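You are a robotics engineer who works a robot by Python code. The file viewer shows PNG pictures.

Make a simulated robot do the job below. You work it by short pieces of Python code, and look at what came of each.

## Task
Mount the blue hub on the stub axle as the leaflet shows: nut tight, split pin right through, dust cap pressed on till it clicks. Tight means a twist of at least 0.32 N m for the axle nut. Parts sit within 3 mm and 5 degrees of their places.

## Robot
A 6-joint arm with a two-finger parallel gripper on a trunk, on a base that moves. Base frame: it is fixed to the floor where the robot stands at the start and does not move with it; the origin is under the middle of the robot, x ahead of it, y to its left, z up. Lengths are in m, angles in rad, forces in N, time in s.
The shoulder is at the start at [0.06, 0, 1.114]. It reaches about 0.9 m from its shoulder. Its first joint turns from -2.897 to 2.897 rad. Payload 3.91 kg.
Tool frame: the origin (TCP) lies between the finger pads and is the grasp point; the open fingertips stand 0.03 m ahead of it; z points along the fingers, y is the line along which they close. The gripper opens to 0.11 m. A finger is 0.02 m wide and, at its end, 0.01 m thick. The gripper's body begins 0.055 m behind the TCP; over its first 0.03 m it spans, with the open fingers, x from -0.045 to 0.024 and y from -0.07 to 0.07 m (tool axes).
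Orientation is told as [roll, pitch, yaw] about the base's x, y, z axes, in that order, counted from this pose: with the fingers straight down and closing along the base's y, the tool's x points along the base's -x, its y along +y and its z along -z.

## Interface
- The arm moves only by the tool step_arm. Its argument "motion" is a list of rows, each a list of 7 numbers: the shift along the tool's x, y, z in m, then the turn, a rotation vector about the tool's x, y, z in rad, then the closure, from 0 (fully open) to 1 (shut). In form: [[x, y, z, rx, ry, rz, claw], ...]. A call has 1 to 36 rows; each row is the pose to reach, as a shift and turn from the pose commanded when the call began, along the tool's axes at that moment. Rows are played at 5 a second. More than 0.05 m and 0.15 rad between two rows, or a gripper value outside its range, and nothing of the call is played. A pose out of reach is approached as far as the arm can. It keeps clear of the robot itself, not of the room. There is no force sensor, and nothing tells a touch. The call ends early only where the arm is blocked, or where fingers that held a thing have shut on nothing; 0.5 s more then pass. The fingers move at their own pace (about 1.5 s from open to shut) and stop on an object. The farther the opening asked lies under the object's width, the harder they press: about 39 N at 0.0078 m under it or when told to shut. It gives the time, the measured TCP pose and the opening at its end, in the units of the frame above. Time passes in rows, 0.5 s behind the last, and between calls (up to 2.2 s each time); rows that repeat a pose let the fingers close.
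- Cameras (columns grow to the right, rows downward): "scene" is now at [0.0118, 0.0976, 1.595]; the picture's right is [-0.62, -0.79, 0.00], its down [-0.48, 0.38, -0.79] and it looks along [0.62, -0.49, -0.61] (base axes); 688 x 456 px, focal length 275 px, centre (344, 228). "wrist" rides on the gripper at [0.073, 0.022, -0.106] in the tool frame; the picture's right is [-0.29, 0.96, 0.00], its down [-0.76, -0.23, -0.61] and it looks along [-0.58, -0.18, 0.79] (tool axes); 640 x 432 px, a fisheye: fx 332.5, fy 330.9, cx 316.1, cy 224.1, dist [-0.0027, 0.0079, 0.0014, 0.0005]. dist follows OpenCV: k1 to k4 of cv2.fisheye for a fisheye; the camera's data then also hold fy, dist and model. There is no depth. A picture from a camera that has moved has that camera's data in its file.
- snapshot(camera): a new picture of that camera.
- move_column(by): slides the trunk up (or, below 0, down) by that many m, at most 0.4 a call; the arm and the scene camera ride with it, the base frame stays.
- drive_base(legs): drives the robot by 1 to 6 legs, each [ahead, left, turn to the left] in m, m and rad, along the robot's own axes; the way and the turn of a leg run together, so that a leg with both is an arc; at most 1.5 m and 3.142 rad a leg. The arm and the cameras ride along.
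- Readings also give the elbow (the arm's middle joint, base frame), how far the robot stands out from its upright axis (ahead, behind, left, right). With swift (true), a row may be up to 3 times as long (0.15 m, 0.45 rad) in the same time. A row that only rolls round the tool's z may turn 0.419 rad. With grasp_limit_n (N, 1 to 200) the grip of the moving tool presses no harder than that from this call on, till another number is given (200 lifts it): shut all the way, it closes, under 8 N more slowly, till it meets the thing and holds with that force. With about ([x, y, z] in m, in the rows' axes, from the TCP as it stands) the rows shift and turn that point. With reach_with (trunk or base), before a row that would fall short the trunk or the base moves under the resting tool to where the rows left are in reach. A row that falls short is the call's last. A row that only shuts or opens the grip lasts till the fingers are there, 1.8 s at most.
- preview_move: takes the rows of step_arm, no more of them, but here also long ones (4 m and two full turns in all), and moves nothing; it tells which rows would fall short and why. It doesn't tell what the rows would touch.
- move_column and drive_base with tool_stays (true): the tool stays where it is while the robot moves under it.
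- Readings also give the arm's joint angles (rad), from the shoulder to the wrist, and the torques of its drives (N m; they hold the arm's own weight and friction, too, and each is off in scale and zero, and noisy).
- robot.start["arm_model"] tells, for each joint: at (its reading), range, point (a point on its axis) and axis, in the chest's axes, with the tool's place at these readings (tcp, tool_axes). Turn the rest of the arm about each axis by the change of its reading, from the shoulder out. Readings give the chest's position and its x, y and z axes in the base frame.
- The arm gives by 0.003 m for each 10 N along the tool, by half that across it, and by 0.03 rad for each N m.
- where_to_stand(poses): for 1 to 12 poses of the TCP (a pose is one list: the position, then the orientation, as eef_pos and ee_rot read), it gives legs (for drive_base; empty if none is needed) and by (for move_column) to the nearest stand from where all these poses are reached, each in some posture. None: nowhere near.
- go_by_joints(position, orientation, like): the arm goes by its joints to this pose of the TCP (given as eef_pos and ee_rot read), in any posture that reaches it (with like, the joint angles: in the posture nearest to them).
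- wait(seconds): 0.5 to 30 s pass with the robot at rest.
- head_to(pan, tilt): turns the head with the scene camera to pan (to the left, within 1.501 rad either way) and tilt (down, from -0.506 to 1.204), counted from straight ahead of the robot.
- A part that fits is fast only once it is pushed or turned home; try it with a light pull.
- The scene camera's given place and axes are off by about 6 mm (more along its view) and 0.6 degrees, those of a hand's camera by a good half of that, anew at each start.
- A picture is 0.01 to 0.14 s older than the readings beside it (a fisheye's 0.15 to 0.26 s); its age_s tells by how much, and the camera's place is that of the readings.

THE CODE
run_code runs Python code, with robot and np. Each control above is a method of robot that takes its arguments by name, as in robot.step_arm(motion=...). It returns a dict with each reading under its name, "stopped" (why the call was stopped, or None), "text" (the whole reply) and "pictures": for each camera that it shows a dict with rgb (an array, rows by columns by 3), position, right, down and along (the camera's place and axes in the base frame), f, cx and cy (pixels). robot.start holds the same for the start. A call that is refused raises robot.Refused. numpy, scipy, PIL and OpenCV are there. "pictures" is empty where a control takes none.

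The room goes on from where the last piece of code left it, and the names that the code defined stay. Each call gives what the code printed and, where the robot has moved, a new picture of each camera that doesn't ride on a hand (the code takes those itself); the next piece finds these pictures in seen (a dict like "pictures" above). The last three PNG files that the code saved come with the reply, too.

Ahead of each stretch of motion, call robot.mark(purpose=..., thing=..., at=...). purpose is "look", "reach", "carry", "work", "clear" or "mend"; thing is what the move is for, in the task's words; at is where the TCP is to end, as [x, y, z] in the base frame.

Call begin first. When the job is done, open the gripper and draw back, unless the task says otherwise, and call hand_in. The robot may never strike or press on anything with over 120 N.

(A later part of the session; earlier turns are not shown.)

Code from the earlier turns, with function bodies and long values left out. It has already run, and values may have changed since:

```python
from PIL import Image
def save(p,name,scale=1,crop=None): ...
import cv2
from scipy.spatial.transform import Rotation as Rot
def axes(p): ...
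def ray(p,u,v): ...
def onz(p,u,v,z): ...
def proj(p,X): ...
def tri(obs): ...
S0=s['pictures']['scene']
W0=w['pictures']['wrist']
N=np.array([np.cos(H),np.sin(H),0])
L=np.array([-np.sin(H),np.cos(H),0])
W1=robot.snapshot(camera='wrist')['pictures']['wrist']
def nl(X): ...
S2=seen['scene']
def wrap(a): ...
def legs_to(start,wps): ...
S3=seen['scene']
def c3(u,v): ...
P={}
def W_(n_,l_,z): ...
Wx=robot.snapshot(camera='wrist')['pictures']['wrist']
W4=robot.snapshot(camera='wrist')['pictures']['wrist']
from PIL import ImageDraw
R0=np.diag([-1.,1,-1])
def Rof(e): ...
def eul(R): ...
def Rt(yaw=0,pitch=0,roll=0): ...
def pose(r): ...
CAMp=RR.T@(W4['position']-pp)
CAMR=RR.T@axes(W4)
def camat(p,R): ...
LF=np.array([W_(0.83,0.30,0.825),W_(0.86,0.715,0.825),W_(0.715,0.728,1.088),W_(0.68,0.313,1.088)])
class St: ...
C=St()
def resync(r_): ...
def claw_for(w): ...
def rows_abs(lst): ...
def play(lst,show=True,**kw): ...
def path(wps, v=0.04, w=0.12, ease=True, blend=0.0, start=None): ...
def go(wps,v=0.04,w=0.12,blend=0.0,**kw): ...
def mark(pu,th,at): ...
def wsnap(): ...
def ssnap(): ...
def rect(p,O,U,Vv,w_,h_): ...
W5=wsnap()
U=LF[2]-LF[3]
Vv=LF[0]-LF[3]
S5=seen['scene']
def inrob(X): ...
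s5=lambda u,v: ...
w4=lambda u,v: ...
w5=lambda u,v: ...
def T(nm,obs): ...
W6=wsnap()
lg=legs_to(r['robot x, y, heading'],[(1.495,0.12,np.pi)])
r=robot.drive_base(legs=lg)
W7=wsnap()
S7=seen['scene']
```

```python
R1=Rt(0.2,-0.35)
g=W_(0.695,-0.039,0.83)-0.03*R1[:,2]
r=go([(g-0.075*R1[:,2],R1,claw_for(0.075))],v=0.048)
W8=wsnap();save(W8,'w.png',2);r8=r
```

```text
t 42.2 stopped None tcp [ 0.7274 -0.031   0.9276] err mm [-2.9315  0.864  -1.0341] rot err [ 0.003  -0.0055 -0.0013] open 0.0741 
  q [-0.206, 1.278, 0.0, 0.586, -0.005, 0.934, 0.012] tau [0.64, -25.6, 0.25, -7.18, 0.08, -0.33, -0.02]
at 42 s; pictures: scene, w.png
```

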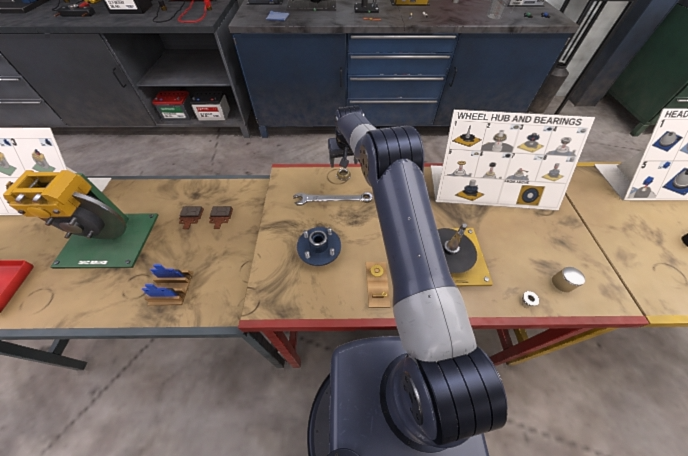

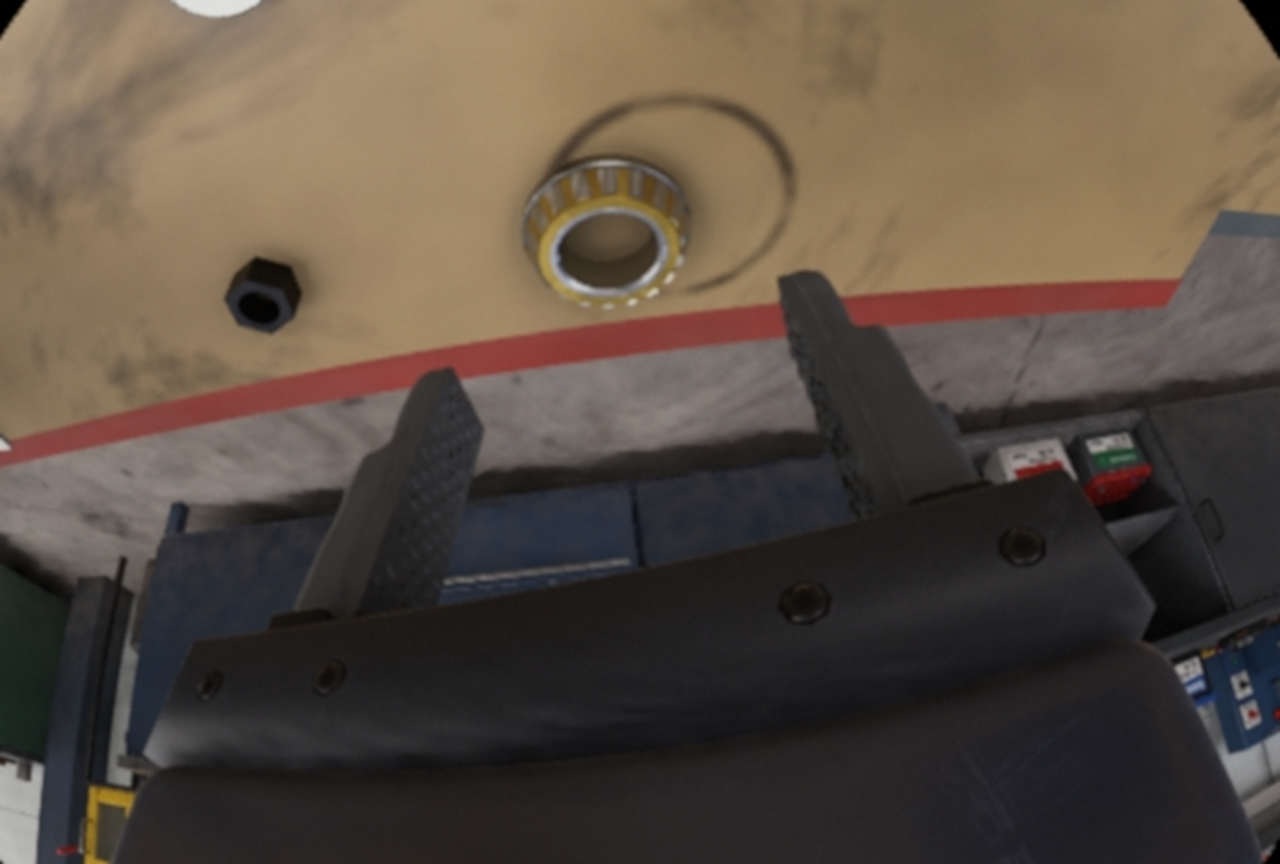

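```python
def overlay(p,name,crop,scale,pts=(),lines=(),gamma=1.0,ret=False):
    a=p['rgb']
    if gamma!=1: a=(255*(a/255.)**gamma).astype(np.uint8)
    im=Image.fromarray(a).crop(crop);im=im.resize((int(im.width*scale),int(im.height*scale)),Image.BICUBIC);d=ImageDraw.Draw(im)
    f=lambda X:(np.atleast_2d(proj(p,X))-crop[:2])*scale
    for X in pts:
        for q in f(X): d.line([q[0]-5,q[1],q[0]+5,q[1]],fill='red');d.line([q[0],q[1]-5,q[0],q[1]+5],fill='red')
    for i,X in enumerate(lines): d.line([tuple(q) for q in f(X)],fill=['lime','cyan','magenta','red'][i%4])
    if ret: return im
    im.save(name)
def toolcam(w_,cp=None,cR=None):
    c=dict(w_);cp=CAMp if cp is None else cp;cR=CAMR if cR is None else cR
    c.update(position=cp,right=cR[:,0],down=cR[:,1],along=cR[:,2]);return c
def fing(o): return [np.array([[.01,s*o/2,-0.03],[.01,s*o/2,0.03],[-.01,s*o/2,0.03],[-.01,s*o/2,-0.03]]) for s in(-1,1)]
pp,RR=pose(r8);print(RR.T@(W8['position']-pp),RR.T@axes(W8))
pp,RR=pose(robot.start);print(RR.T@(W0['position']-pp),RR.T@axes(W0))
q=robot.snapshot(camera='wrist');print(q['text']);print(q['pictures']['wrist']['position'],W8['position'],r8['eef_pos'],r8['ee_rot'])
overlay(toolcam(W8),'a.png',(170,110,470,300),5,lines=fing(0.0741),gamma=0.6)
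overlay(toolcam(W5),'b.png',(170,110,470,300),5,lines=fing(0.11),gamma=0.6)
```

```text
[ 0.0727  0.0225 -0.1066] [[-0.2916 -0.7595 -0.5815]
 [ 0.9565 -0.2316 -0.1772]
 [-0.0001 -0.6078  0.7941]]
[ 0.0734  0.0203 -0.1063] [[-0.2894 -0.76   -0.582 ]
 [ 0.9572 -0.2282 -0.178 ]
 [ 0.0024 -0.6086  0.7935]]
taken
[ 0.6057 -0.5745  1.0034] [ 0.6057 -0.5745  1.0034] [0.5264, -0.5029, 0.9276] [-0.002, -0.344, 2.621]
at 42 s; pictures: a.png, b.png
```

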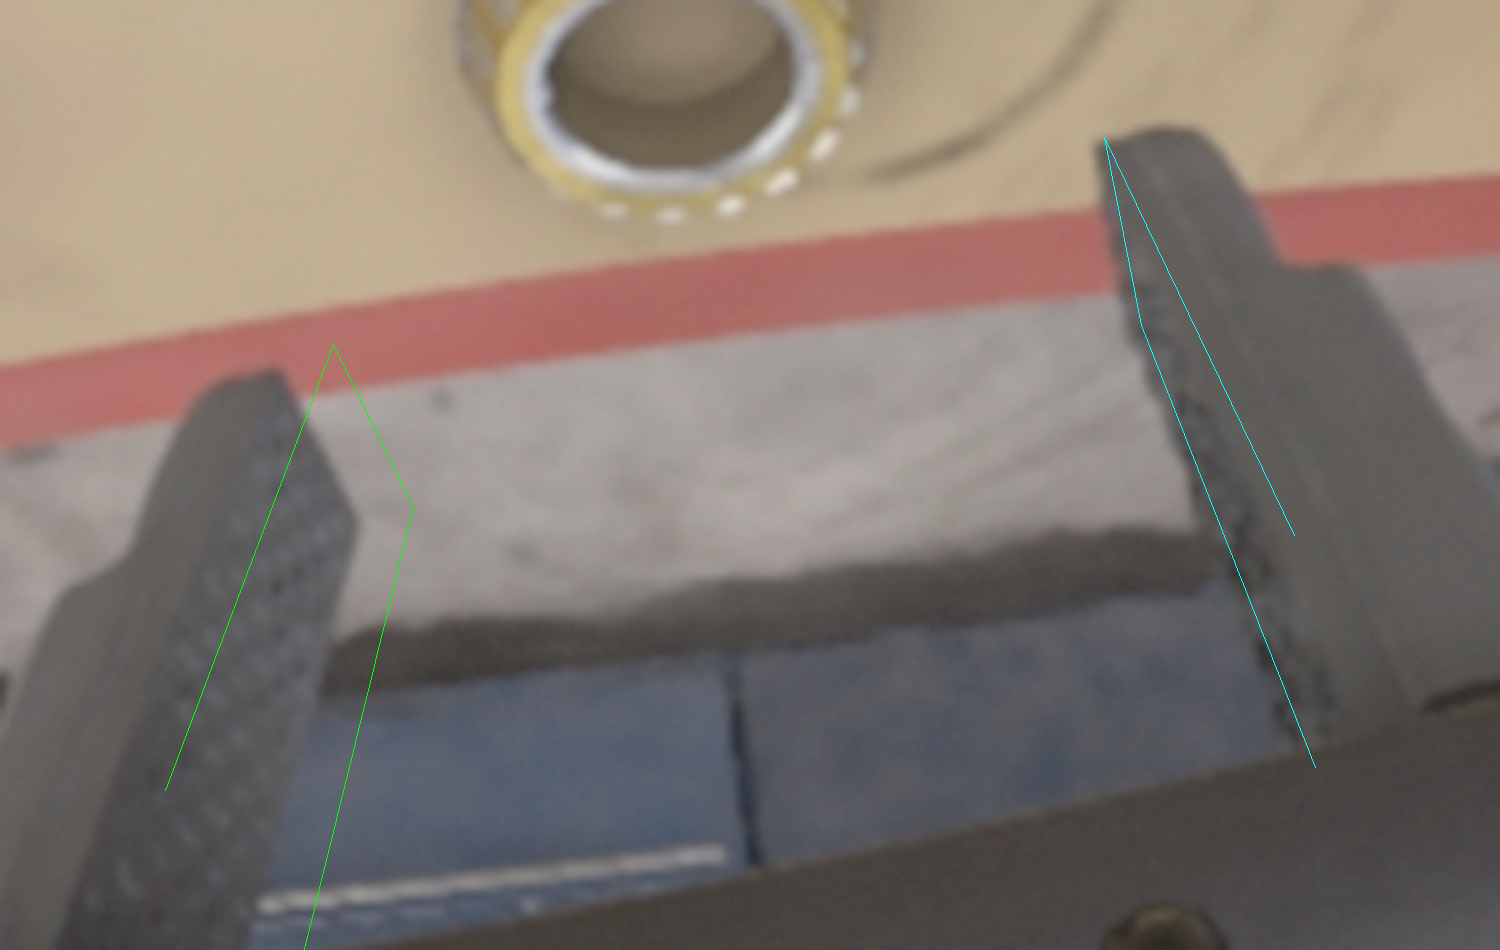

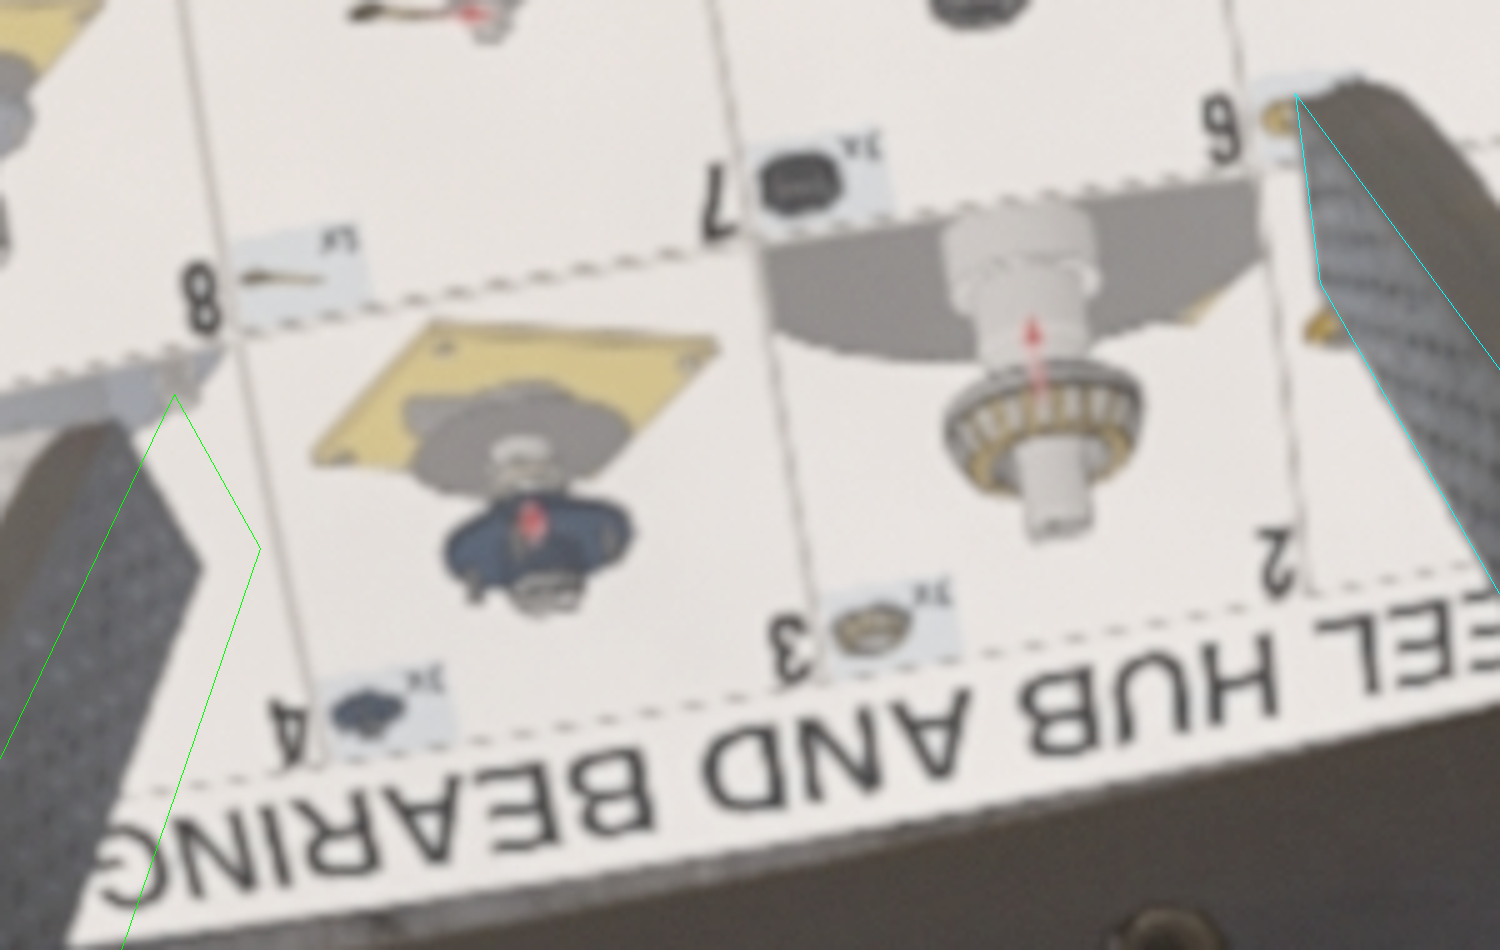

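```python
from scipy.optimize import least_squares
CAMp=np.array([0.073,0.022,-0.1062]);CAMR=Rot.from_matrix([R0.T@axes(W0)]).as_matrix()[0]
WP={'W0':W0,'W1':W1,'Wx':Wx,'W4':W4,'W5':W5,'W6':W6,'W7':W7,'W8':W8}
def camrays(uv):
    p=W0;x=(uv[:,0]-p['cx'])/p['f'];y=(uv[:,1]-p['cy'])/p['fy'];td=np.hypot(x,y);th=td.copy();k=p['dist']
    for i in range(10): th=td/(1+k[0]*th**2+k[1]*th**4+k[2]*th**6+k[3]*th**8)
    return np.c_[np.sin(th)*x/td,np.sin(th)*y/td,np.cos(th)]
sift=cv2.SIFT_create(contrastThreshold=0.008,edgeThreshold=8)
FE={}
def feats(k):
    if k not in FE:
        g_=cv2.cvtColor(WP[k]['rgb'],cv2.COLOR_RGB2GRAY)
        m=np.full(g_.shape,255,np.uint8);cv2.fillPoly(m,[np.array([(50,432),(70,370),(95,312),(535,228),(590,290),(635,432)])],0)
        kp,de=sift.detectAndCompute(g_,m);uv=np.array([q.pt for q in kp])+0.25
        de=np.sqrt(de/de.sum(1,keepdims=True));FE[k]=(uv,de,camrays(uv))
    return FE[k]
def corr(p,x):
    A=axes(p);c=dict(p);B=A@Rot.from_rotvec(x[3:6]).as_matrix()
    c.update(position=p['position']+A@x[:3],right=B[:,0],down=B[:,1],along=B[:,2]);return c
def epi(a,b,ra,rb,x):
    pa,pb=corr(WP[a],x),corr(WP[b],x);da=ra@axes(pa).T;db=rb@axes(pb).T;t=pb['position']-pa['position'];tn=t/np.linalg.norm(t)
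    e=np.einsum('ij,ij->i',np.cross(da,db),tn[None].repeat(len(da),0))/np.sqrt((np.cross(da,tn)**2).sum(1)+(np.cross(db,tn)**2).sum(1))*332
    c=(da*db).sum(1);sa=((da@t)-c*(db@t))/(1-c*c);sb=(c*(da@t)-(db@t))/(1-c*c)
    return e,sa,sb,(pa['position']+da*sa[:,None]+pb['position']+db*sb[:,None])/2
MT={}
def matches(x,thr=5):
    ks=list(WP);out=[]
    for i,a in enumerate(ks):
        for b in ks[i+1:]:
            if np.linalg.norm(WP[a]['position']-WP[b]['position'])<0.03: continue
            if (a,b) not in MT:
                m=cv2.BFMatcher().knnMatch(feats(a)[1],feats(b)[1],k=2)
                MT[a,b]=np.array([(u.queryIdx,u.trainIdx) for u,v in m if u.distance<0.75*v.distance]).reshape(-1,2).astype(int)
            m=MT[a,b]
            if len(m)<4: continue
            ra,rb=feats(a)[2][m[:,0]],feats(b)[2][m[:,1]]
            e,sa,sb,X=epi(a,b,ra,rb,x);ok=(abs(e)<thr)&(sa>0.08)&(sb>0.08)&(X[:,2]>-0.2)&(np.linalg.norm(ra-rb,axis=1)>0.01)
            if ok.sum()>=6: out.append((a,b,ra[ok],rb[ok]))
    return out
M=matches(np.zeros(6))
for a,b,ra,rb in M: e=epi(a,b,ra,rb,np.zeros(6))[0];print(a,b,len(ra),np.round(np.median(e),2),np.round(np.std(e),2))
def res(x): return np.r_[np.concatenate([epi(a,b,ra,rb,x)[0] for a,b,ra,rb in M])/0.4,x[:3]/0.003,x[3:]/0.006]
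o=least_squares(res,np.zeros(6),loss='soft_l1',x_scale=0.003);XC=o.x
print(XC,np.sqrt(np.diag(np.linalg.inv(o.jac.T@o.jac))))
for a,b,ra,rb in M:
    e,sa,sb,X=epi(a,b,ra,rb,XC);z=X[:,2];z=z[abs(z-0.82)<0.015];print(a,b,len(ra),np.round(np.median(e),2),np.round(np.median(abs(e)),2),len(z),np.median(z) if len(z) else None)
```

```text
W0 W8 6 2.19 1.24
W1 Wx 6 -0.42 0.43
W1 W6 9 2.45 0.55
W1 W7 6 4.58 0.18
W1 W8 6 4.64 3.09
Wx W4 11 0.81 0.3
W4 W6 7 0.4 0.4
W5 W6 242 -0.18 0.65
W5 W7 112 -0.59 0.74
W5 W8 20 -0.38 0.75
W6 W7 134 -0.18 0.66
W6 W8 24 -0.08 0.84
W7 W8 58 0.54 1.04
[ 0.0037 -0.004   0.0057 -0.0051  0.0013 -0.0003] [0.0005 0.0011 0.0008 0.0008 0.0008 0.0004]
W0 W8 6 0.83 0.87 0 None
W1 Wx 6 -0.29 0.29 6 0.818532271136235
W1 W6 9 0.12 0.32 9 0.8191543555839349
W1 W7 6 0.26 0.26 6 0.8182481554037071
W1 W8 6 -0.31 0.31 4 0.817387453749445
Wx W4 11 0.62 0.62 3 0.8203244309674852
W4 W6 7 0.43 0.43 2 0.8242994147981486
W5 W6 242 -0.02 0.24 29 0.8190099695953716
W5 W7 112 -0.39 0.53 3 0.818926499861831
W5 W8 20 -0.13 0.31 2 0.8177105695030253
W6 W7 134 -0.09 0.27 9 0.8210320165677394
W6 W8 24 0.02 0.34 5 0.8176487614500161
W7 W8 58 0.49 0.55 5 0.8175146053382304
at 42 s; pictures: none, as the robot has not moved
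```

```python
FC=[(0.0741,-1,1,277,368),(0.0741,-1,-1,358,521),(0.0741,1,1,1094,145),(0.11,-1,1,117,418),(0.11,-1,-1,204,567),(0.11,1,1,1294,98),(0.11,1,-1,1319,284)]
def fres(x):
    c=corr(toolcam(W0),x)
    return np.concatenate([proj(c,np.array([sx*0.01,sy*(o_+x[6])/2,0.03+x[7]]))-[170+u/5,110+v/5] for o_,sy,sx,u,v in FC])
def res(x): return np.r_[np.concatenate([epi(a,b,ra,rb,x)[0]*min(1,np.sqrt(20/len(ra))) for a,b,ra,rb in M])/0.4,x[:3]/0.004,x[3:6]/0.006,fres(x)/0.5,x[6]/0.002,x[7]/0.0005]
o=least_squares(res,np.zeros(8),loss='soft_l1',x_scale=0.003);XC=o.x
print(XC,np.sqrt(np.diag(np.linalg.inv(o.jac.T@o.jac))),fres(XC))
def K(p): return corr(p,XC)
def tcp_of(p):
    R=axes(p)@CAMR.T;return p['position']-R@CAMp,R
print(nl(tcp_of(W8)[0]),nl(C.p))
overlay(W8,'a.png',(250,68,360,168),10);overlay(W8,'b.png',(100,118,165,178),14,gamma=0.6)
```

```text
[ 0.0025 -0.0025  0.0036 -0.0062  0.0037  0.0003  0.0038  0.    ] [0.0002 0.0003 0.0008 0.001  0.0004 0.0004 0.0006 0.0005] [-0.5415 -0.5752  0.1368  1.3466  0.5918 -0.5604 -0.0895 -0.653   0.4032  0.3081 -0.2778 -0.0344 -0.3134  1.3422]
[ 0.7274 -0.0315  0.928 ] [ 0.7303 -0.0318  0.9286]
at 42 s; pictures: a.png, b.png
```

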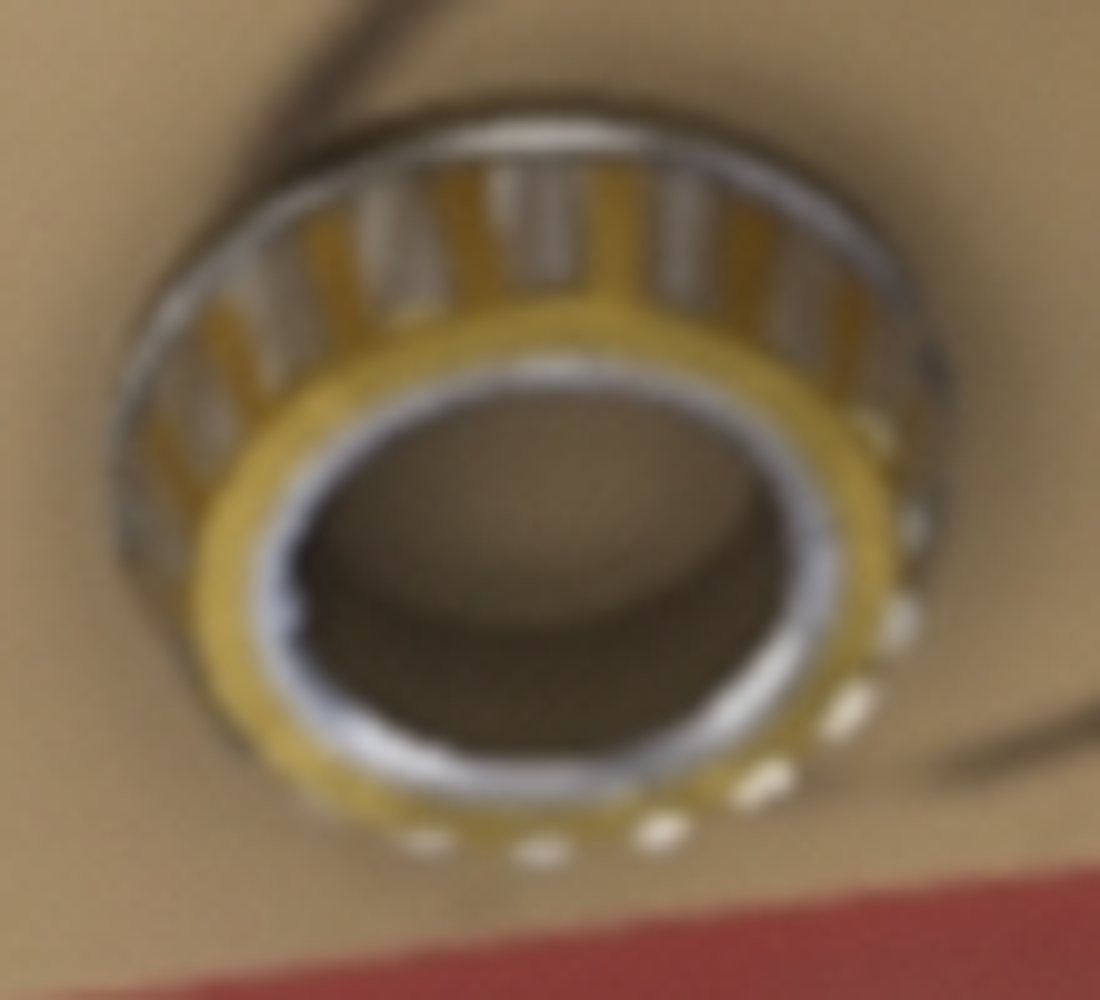

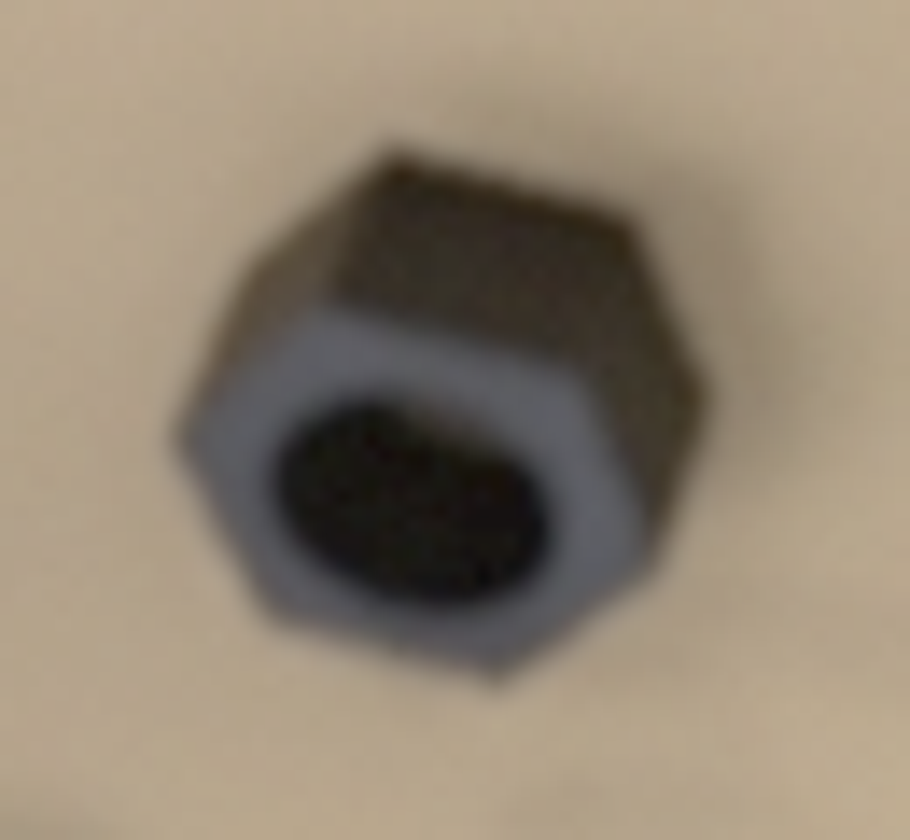

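```python
def circ(c,rad,n=40,ax=None):
    a=np.linspace(0,2*np.pi,n);A=np.eye(3) if ax is None else ax
    return np.array(c)+rad*(np.outer(np.cos(a),A[:,0])+np.outer(np.sin(a),A[:,1]))
def fitcirc(obs,z=None,z0=0.84):
    # obs: list of (cam,[(u,v)...]) ; horizontal circle
    def f(x):
        zz=x[3] if z is None else z
        return np.array([np.hypot(*(onz(p,u,v,zz)[:2]-x[:2]))-x[2] for p,l in obs for u,v in l])*1000
    Q=np.array([onz(obs[0][0],u,v,z0 if z is None else z) for u,v in obs[0][1]]);c=Q.mean(0)
    o=least_squares(f,[c[0],c[1],np.linalg.norm(Q-c,axis=1).mean(),z0],x_scale=0.001)
    c=np.array([o.x[0],o.x[1],o.x[3] if z is None else z]);print('circle',nl(c),'dia',round(o.x[2]*2,4),'res',np.round(o.fun,1));return c,o.x[2]
def cr(x0,y0,s,l): return [(x0+u/s,y0+v/s) for u,v in l]
zs=[]
for a,b,ra,rb in M:
    e,sa,sb,X=epi(a,b,ra,rb,XC);z=X[:,2];z=z[abs(z-0.82)<0.015]
    if len(z): print(a,b,len(z),np.median(z).round(4),np.median(e).round(2))
cb,_=fitcirc([(K(W8),cr(250,68,10,[(550,385),(790,560),(540,762),(292,570),(370,440),(730,440),(720,690),(370,705)])),(K(W7),cr(330,0,10,[(1152,300),(1300,170),(1392,255),(1240,380),(1200,210),(1340,335)]))])
cb0,_=fitcirc([(K(W8),cr(250,68,10,[(550,95),(108,440),(955,400),(230,205),(840,190)]))],z=0.819)
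T('nutc1',[(K(W8),100+498/14,118+686/14),(K(W7),330+260/10,490/10)])
T('nutc0',[(K(W8),100+393/14,118+143/14),(K(W7),330+240/10,247/10)])
top=[onz(K(W8),u,v,P['nutc1'][2]) for u,v in cr(100,118,14,[(498,686),(658,568),(575,375),(325,305),(172,438),(272,618)])]
top=np.array(top);cn=top.mean(0);print('nut',nl(cn),np.linalg.norm(top-cn,axis=1),np.degrees(np.arctan2((top-cn)@L,(top-cn)@N))%60)
overlay(K(W8),'a.png',(250,68,360,168),8,lines=[circ(cb,0.015),circ([cb[0],cb[1],0.819],0.015),circ([cb[0],cb[1],0.819],0.027)])
```

```text
W1 Wx 6 0.8232 -0.44
W1 W6 9 0.8216 0.11
W1 W7 6 0.8207 0.35
W1 W8 4 0.8199 -0.27
Wx W4 3 0.8231 0.53
W4 W6 1 0.8219 0.18
W5 W6 28 0.8219 -0.21
W5 W7 2 0.8216 -0.44
W5 W8 2 0.8205 -0.2
W6 W7 6 0.8227 -0.09
W6 W8 5 0.8206 0.1
W7 W8 5 0.82 0.53
circle [ 0.6961 -0.0335  0.8363] dia 0.0313 res [ 0.  -0.   0.1  0.3  0.5  0.1 -0.3 -0.7  0.4 -0.3  0.9  0.7 -0.9 -0.8]
circle [ 0.6934 -0.0337  0.819 ] dia 0.0572 res [-0.  -0.1  0.1  0.1 -0.1]
nutc1 [0.6819 0.0942 0.832 ] [[0.2, 0.6], [-0.1, -0.4]]
nutc0 [0.7092 0.0905 0.8191] [[0.1, 0.4], [-0.1, -0.2]]
nut [0.6963 0.0919 0.832 ] [0.0139 0.0135 0.0139 0.0138 0.0136 0.0135] [51.0263 53.2816 53.65   51.9254 53.9094 53.682 ]
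at 42 s; pictures: a.png
```

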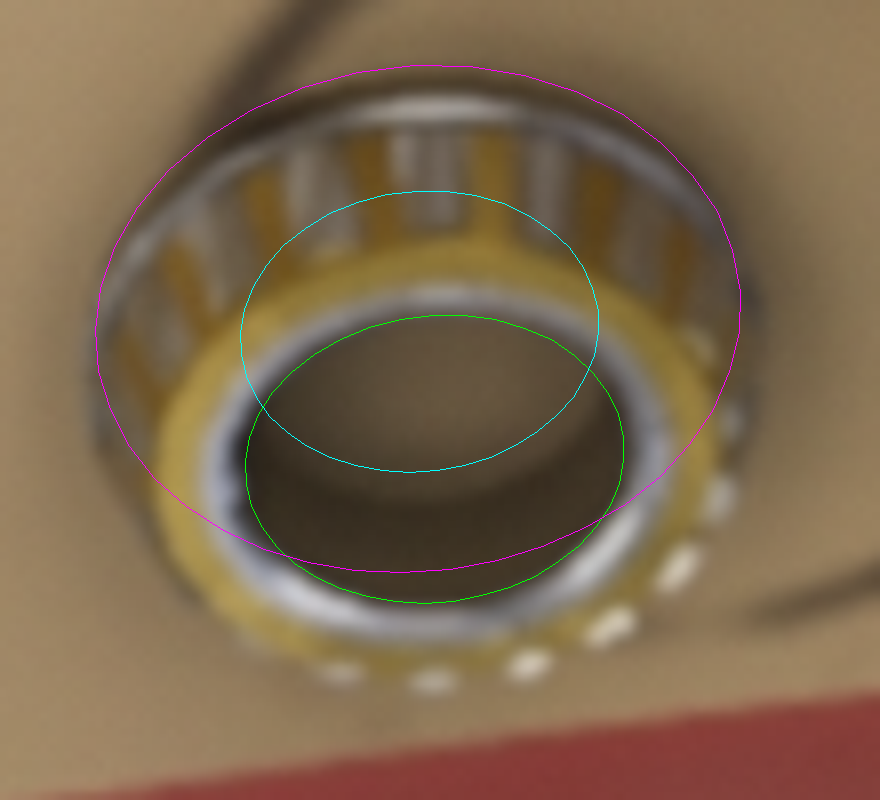

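```python
def look(k=None):
    w_=wsnap();p,R=tcp_of(w_);print('  cam tcp',nl(p),'off mm',nl(p-C.p)*1000,'rot',nl(Rot.from_matrix(R@C.R.T).as_rotvec()))
    C.p,C.R=p,R
    if k: WP[k]=w_
    return w_
ZT=0.821
look()
back=R1[:,0].copy();back[2]=0;back/=np.linalg.norm(back)
g=np.array([cb[0],cb[1],ZT+0.002])+0.005*back-0.03*R1[:,2]-0.01*R1[:,0]
mark('reach','inner bearing',g)
r=go([(g+[0,0,0.025],R1,None),(g,R1,claw_for(0.07))],v=0.025,blend=0.4)
W9=look('W9');overlay(K(W9),'w.png',(160,60,480,300),4,lines=[circ(cb,0.0156),circ([cb[0],cb[1],ZT],0.028)])
```

```text
cam tcp [ 0.7274 -0.0315  0.928 ] off mm [-2.9071  0.3878 -0.6187] rot [ 0.0007 -0.0061 -0.0028]
t 43.7 stopped None tcp [ 0.7012 -0.0316  0.8548] err mm [-0.6634  0.7129  0.1898] rot err [-0.003   0.0055  0.0051] open 0.07 
  q [-0.199, 1.503, 0.0, 0.347, 0.002, 0.934, -0.005] tau [0.36, -27.34, 0.24, -6.98, -0.03, -0.44, 0.03]
  cam tcp [ 0.701  -0.0333  0.8547] off mm [-0.7814 -0.9972  0.115 ] rot [-0.0025  0.008   0.0052]
at 44 s; pictures: scene, w.png
```

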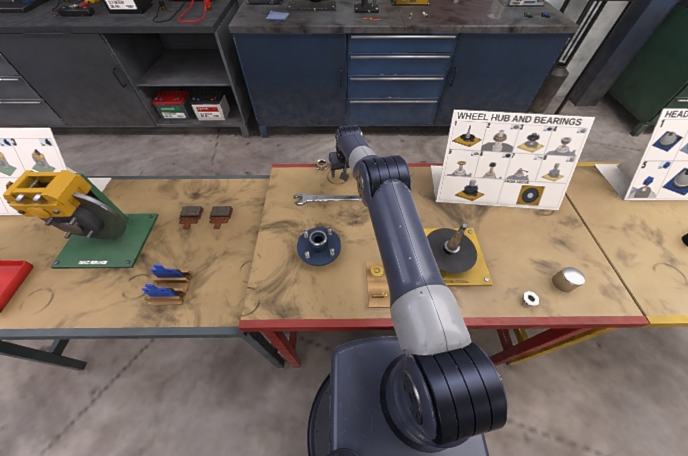

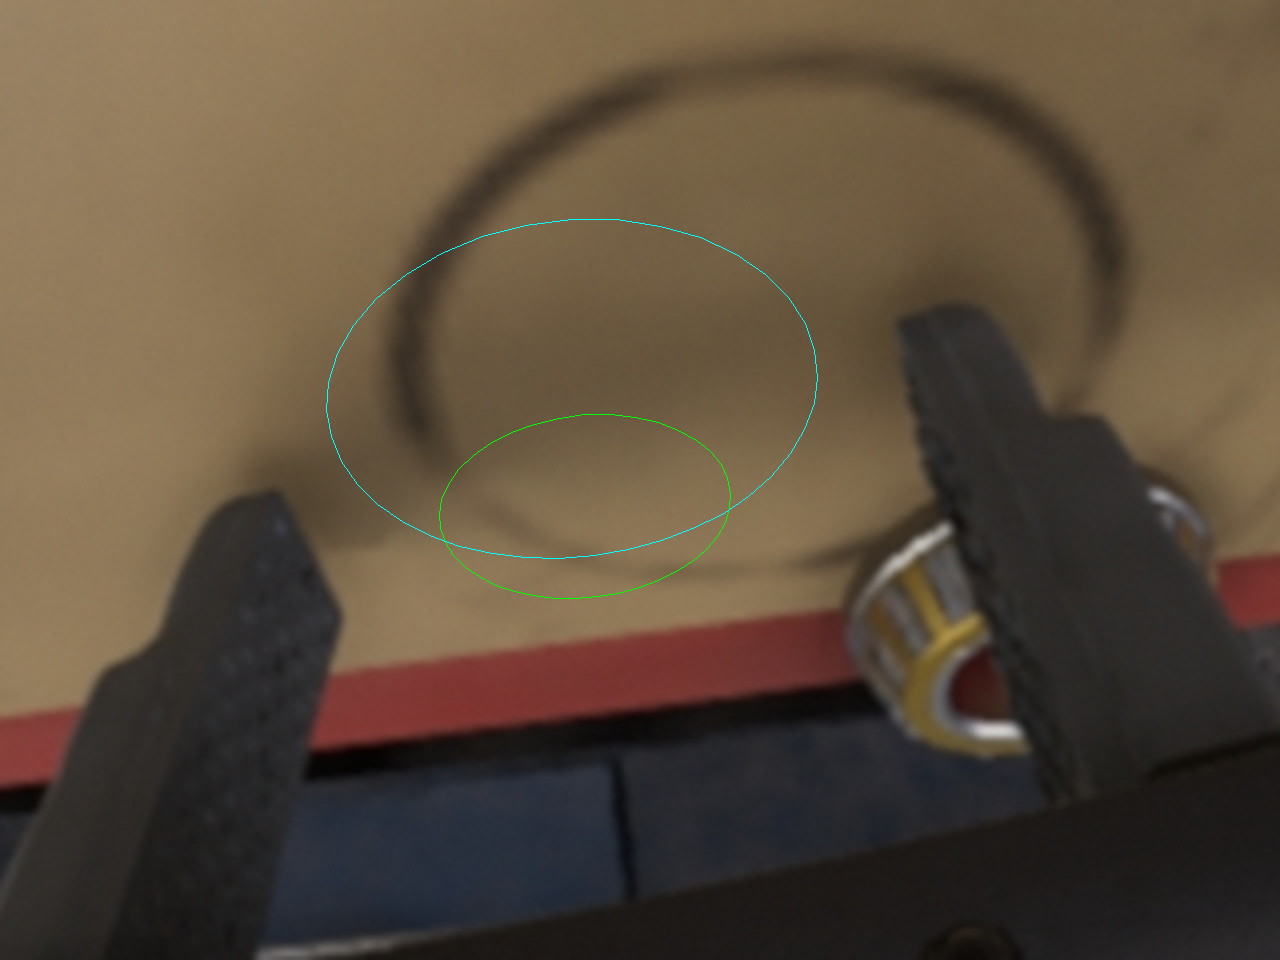

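```python
p8,R8=tcp_of(W8)
for p,R,c in path([(g+[0,0,0.025],R1,None),(g,R1,claw_for(0.07))],0.025,0.12,blend=0.4,start=(p8,R8,claw_for(0.075))): print(nl(p),eul(R),c)
print(r['text'])
W9b=wsnap();S9=ssnap()
overlay(K(W9b),'a.png',(360,165,480,260),10,gamma=0.8)
a=overlay(S7,'',(300,150,390,190),12,ret=True);b=overlay(S9,'',(300,150,390,190),12,ret=True)
im=Image.new('RGB',(a.width,a.height*2));im.paste(a,(0,0));im.paste(b,(0,a.height));im.save('b.png')
save(W9b,'w.png',2)
```

```text
[ 0.7223 -0.0316  0.9183] [ 0.0004 -0.3451  2.6192] 0.31818181818181823
[ 0.713  -0.0319  0.9007] [ 0.0002 -0.3473  2.6203] 0.31818181818181823
[ 0.7042 -0.0322  0.8829] [ 0.     -0.3496  2.6214] 0.31818181818181823
[ 0.7018 -0.0323  0.8636] [ 0.     -0.35    2.6216] 0.34732564828764184
[ 0.7018 -0.0323  0.8546] [ 0.     -0.35    2.6216] 0.36363636363636354
t: 43.7
eef_pos: [0.5063, -0.4861, 0.8548]
ee_rot: [0.002, -0.356, 2.626]
opening: 0.07
joint angles: [-0.199, 1.503, 0.0, 0.347, 0.002, 0.934, -0.005]
joint torques: [0.36, -27.34, 0.24, -6.98, -0.03, -0.44, 0.03]
elbow: [0.8429, -0.6766, 1.1685]
joints allow a turn about the tool's z of: [2.967, -2.967]
trunk travel left (down, up): [-0.554, 0.036]
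robot x, y, heading: [1.2002, -0.898, 2.425]
stands out: [0.822, 0.296, 0.296, 0.296]
chest position: [1.1997, -0.8958, 1.114]
chest axes: [[-0.753, 0.658, -0.0016], [-0.658, -0.753, -0.0008], [-0.0017, 0.0004, 1.0]]
head pan, tilt: [0.0, 0.949]
at 44 s; pictures: a.png, b.png, w.png
```

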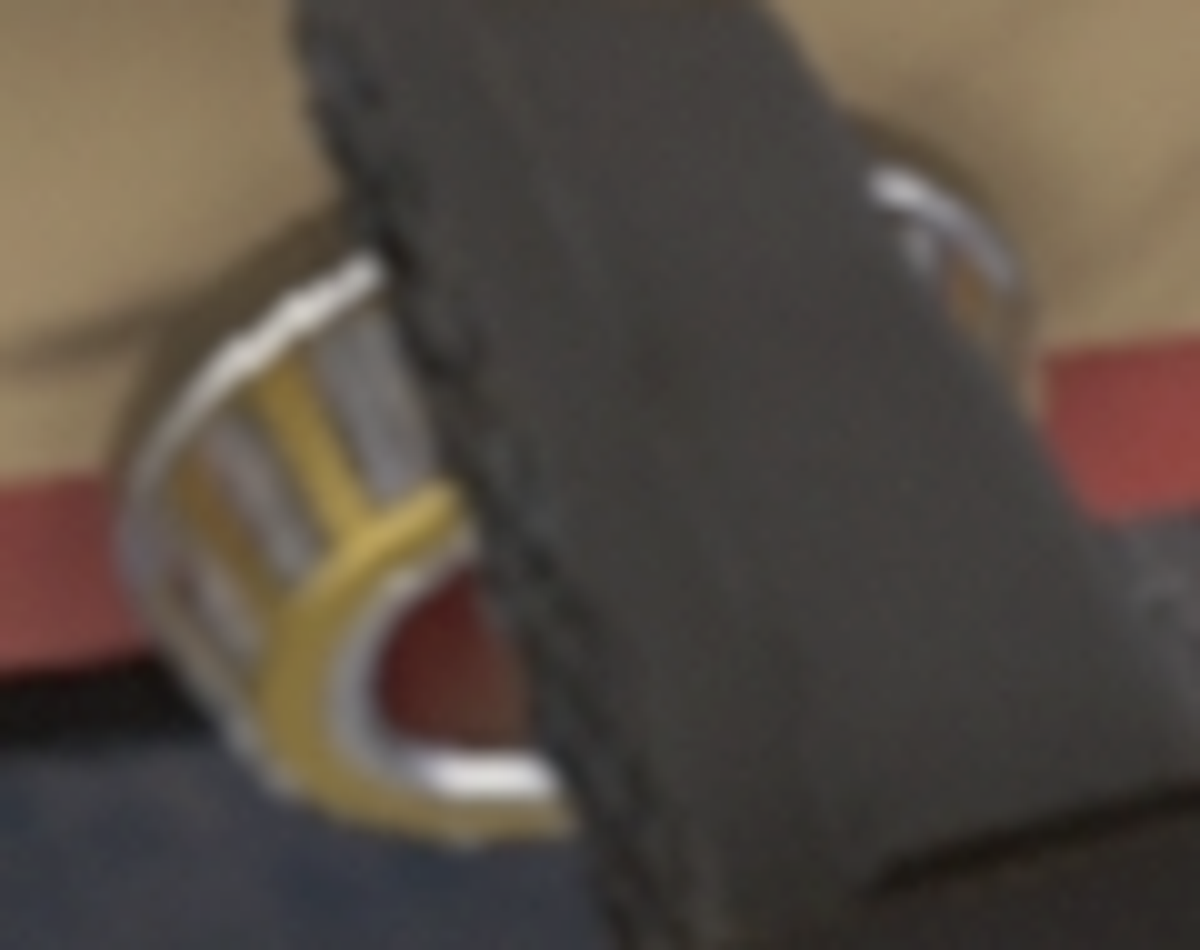

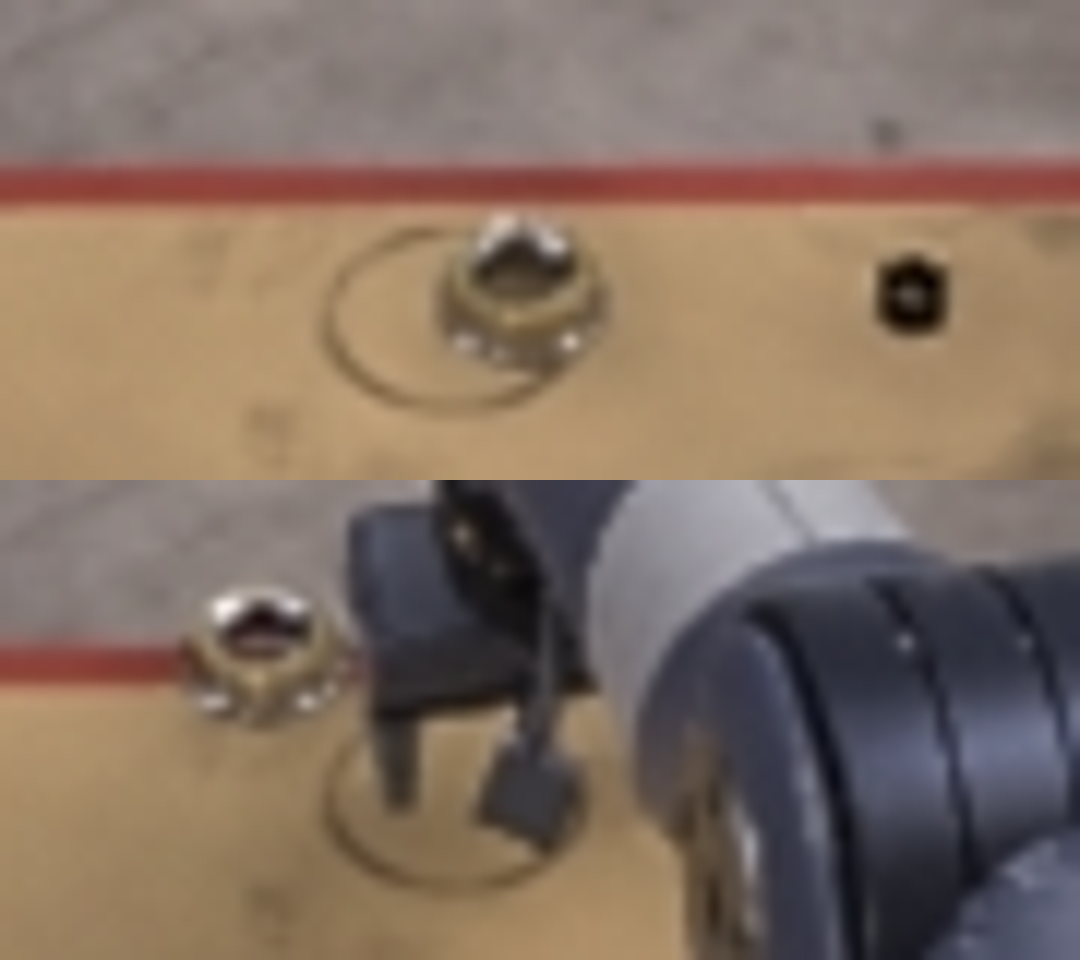

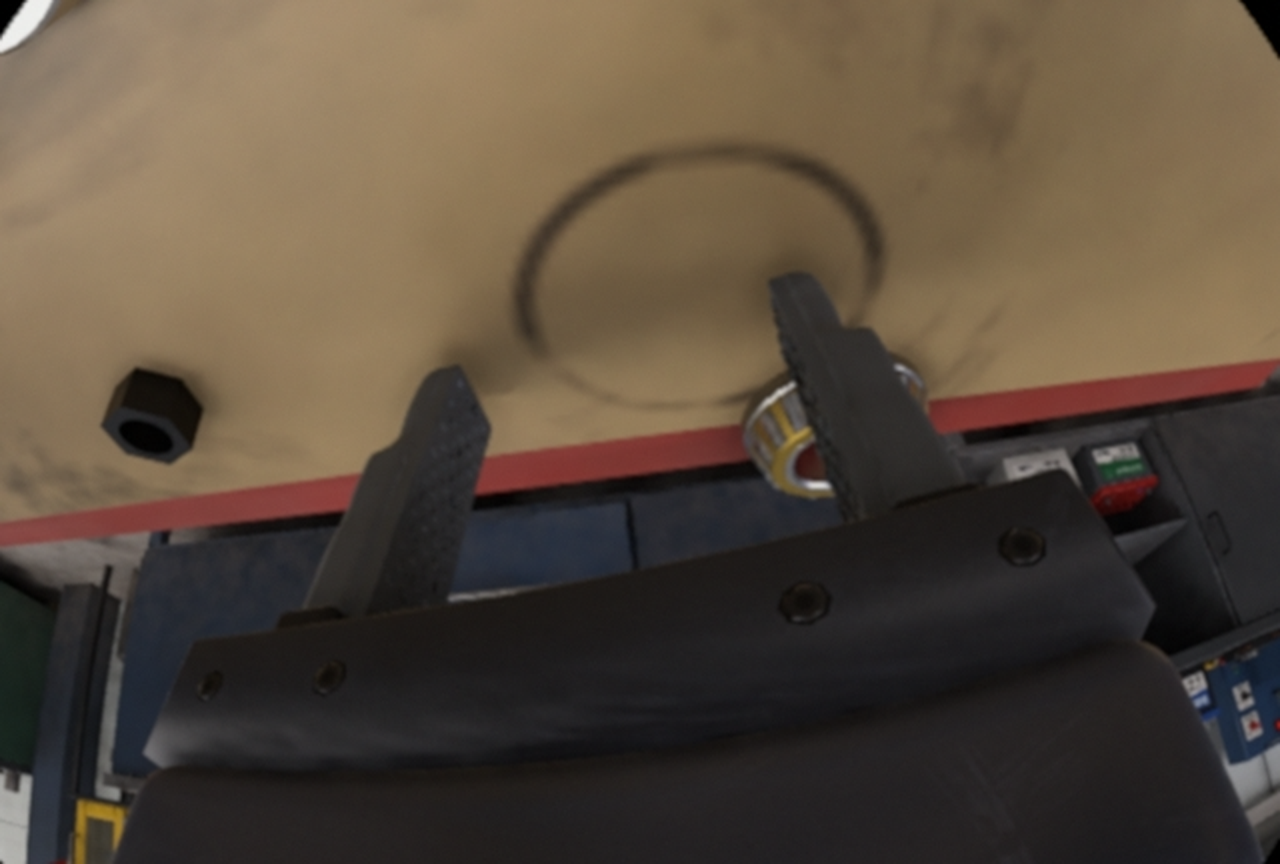

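```python
def fitfixed(p,sets,c0):
    def f(x): return np.array([np.hypot(*(onz(p,u,v,z)[:2]-x))-rad for z,rad,l in sets for u,v in l])*1000
    o=least_squares(f,c0[:2],x_scale=0.001);print(nl(np.r_[o.x,0]),np.round(o.fun,1));return o.x
cb2=fitfixed(K(W9b),[(0.8363,0.0156,cr(360,165,10,[(465,570),(400,615),(375,690),(420,745),(510,752)])),(0.822,0.028,cr(360,165,10,[(330,205),(200,310),(120,440),(860,110),(960,190)]))],cb+W_(-.05,-.08,0))
print('edge',nl(onz(K(W9b),360+100/10,165+660/10,ZT)),nl(onz(K(W9b),360+1150/10,165+515/10,ZT)),nl(onz(K(W9b),360+50/10,165+480/10,ZT)))
AM=robot.start['arm_model']
def fk(q,rr=None):
    rr=rr or C.r;R=np.eye(3);t=np.zeros(3);pts=[]
    for i in range(7):
        a=np.array(AM['axis'][i]);pt=np.array(AM['point'][i]);pts.append(R@pt+t)
        if np.linalg.norm(a)<0.5: continue
        Q=Rot.from_rotvec(a/np.linalg.norm(a)*(q[i]-AM['at'][i])).as_matrix();t=t+R@(pt-Q@pt);R=R@Q
    A=np.array(rr['chest axes']).T;c=np.array(rr['chest position'])
    return c+A@(R@np.array(AM['tcp'])+t),A@R@np.array(AM['tool_axes']).T,c+np.array(pts)@A.T
def ik(p,R,q0=None,shift=np.zeros(3)):
    q0=np.array(C.r['joint angles'] if q0 is None else q0,float);idx=[0,1,3,4,5,6];rg=np.array(AM['range'])[idx]
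    def f(x):
        q=np.zeros(7);q[idx]=x;a,B,_=fk(q);return np.r_[a+shift-p,0.3*Rot.from_matrix(B@R.T).as_rotvec()]
    o=least_squares(f,np.clip(q0[idx],rg[:,0]+1e-3,rg[:,1]-1e-3),bounds=(rg[:,0],rg[:,1]));q=np.zeros(7);q[idx]=o.x
    return q.round(3),round(float(np.linalg.norm(o.fun)),4)
print(nl(fk(r['joint angles'])[0]),nl(C.p))
for dl,dn in[(0,0),(-0.06,-0.01),(-0.1,-0.01)]:
  for ln in(0.63,0.7,0.78):
    d=nl(np.r_[cb2,0])-[1.434+dn,0.116+dl,0];R=Rt(np.arctan2(-d[1],-d[0]),-ln);g=np.r_[cb2,ZT+0.002]-0.03*R[:,2]-0.008*R[:,0]
    print(dl,ln,ik(g,R,[-.2,1.2,0,.8,0,.7,0],W_(dn,dl,0)))
```

```text
[ 0.6498 -0.0955  0.    ] [-1.3 -0.1  0.1  0.4 -0.8  0.8  0.2 -0.2  0.5 -1.2]
edge [ 0.6266 -0.0687  0.821 ] [ 0.6274 -0.1426  0.821 ] [ 0.6481 -0.0643  0.821 ]
[ 0.7006 -0.0312  0.8539] [ 0.701  -0.0333  0.8547]
0 0.63 (array([-0.265,  1.586,  0.   ,  0.259, -0.004,  0.665,  0.006]), 0.0)
0 0.7 (array([-0.265,  1.538,  0.   ,  0.395, -0.005,  0.508,  0.007]), 0.0)
0 0.78 (array([-0.265,  1.506,  0.   ,  0.507, -0.008,  0.347,  0.011]), 0.0)
-0.06 0.63 (array([-0.195,  1.474,  0.   ,  0.503, -0.005,  0.533,  0.007]), 0.0)
-0.06 0.7 (array([-0.195,  1.447,  0.   ,  0.597, -0.007,  0.396,  0.009]), 0.0)
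-0.06 0.78 (array([-0.195,  1.428,  0.   ,  0.683, -0.012,  0.249,  0.014]), 0.0)
-0.1 0.63 (array([-0.145,  1.449,  0.   ,  0.559, -0.005,  0.502,  0.007]), 0.0)
-0.1 0.7 (array([-0.145,  1.425,  0.   ,  0.647, -0.007,  0.369,  0.009]), 0.0)
-0.1 0.78 (array([-0.145,  1.409,  0.   ,  0.728, -0.013,  0.223,  0.015]), 0.0)
at 44 s; pictures: none, as the robot has not moved
```

```python
R1=Rt(0.26,-0.68)
back=R1[:,0].copy();back[2]=0;back/=np.linalg.norm(back)
g=np.r_[cb2,ZT+0.002]+0.002*back-0.03*R1[:,2]-0.01*R1[:,0]
mark('mend','inner bearing',g)
r=go([(C.p+W_(0.006,0,0.04),None,claw_for(0.075)),(g+[0,0,0.04],R1,claw_for(0.08))],v=0.03,blend=0.5)
W10=look('W10');overlay(K(W10),'w.png',(200,60,420,230),6,lines=[circ(np.r_[cb2,0.8363],0.0156),circ(np.r_[cb2,ZT],0.028)])
```

```text
t 45.4 stopped None tcp [ 0.6637 -0.0936  0.8923] err mm [ 1.1972 -1.4658 -0.3151] rot err [ 0.0028 -0.0075 -0.0032] open 0.0796 
  q [-0.267, 1.466, 0.0, 0.407, -0.012, 0.597, 0.019] tau [-0.01, -27.22, 0.2, -7.14, -0.01, -0.75, 0.06]
  cam tcp [ 0.6627 -0.0934  0.8916] off mm [ 0.2388 -1.2742 -1.0114] rot [ 0.0015 -0.008  -0.0037]
at 45 s; pictures: scene, w.png
```

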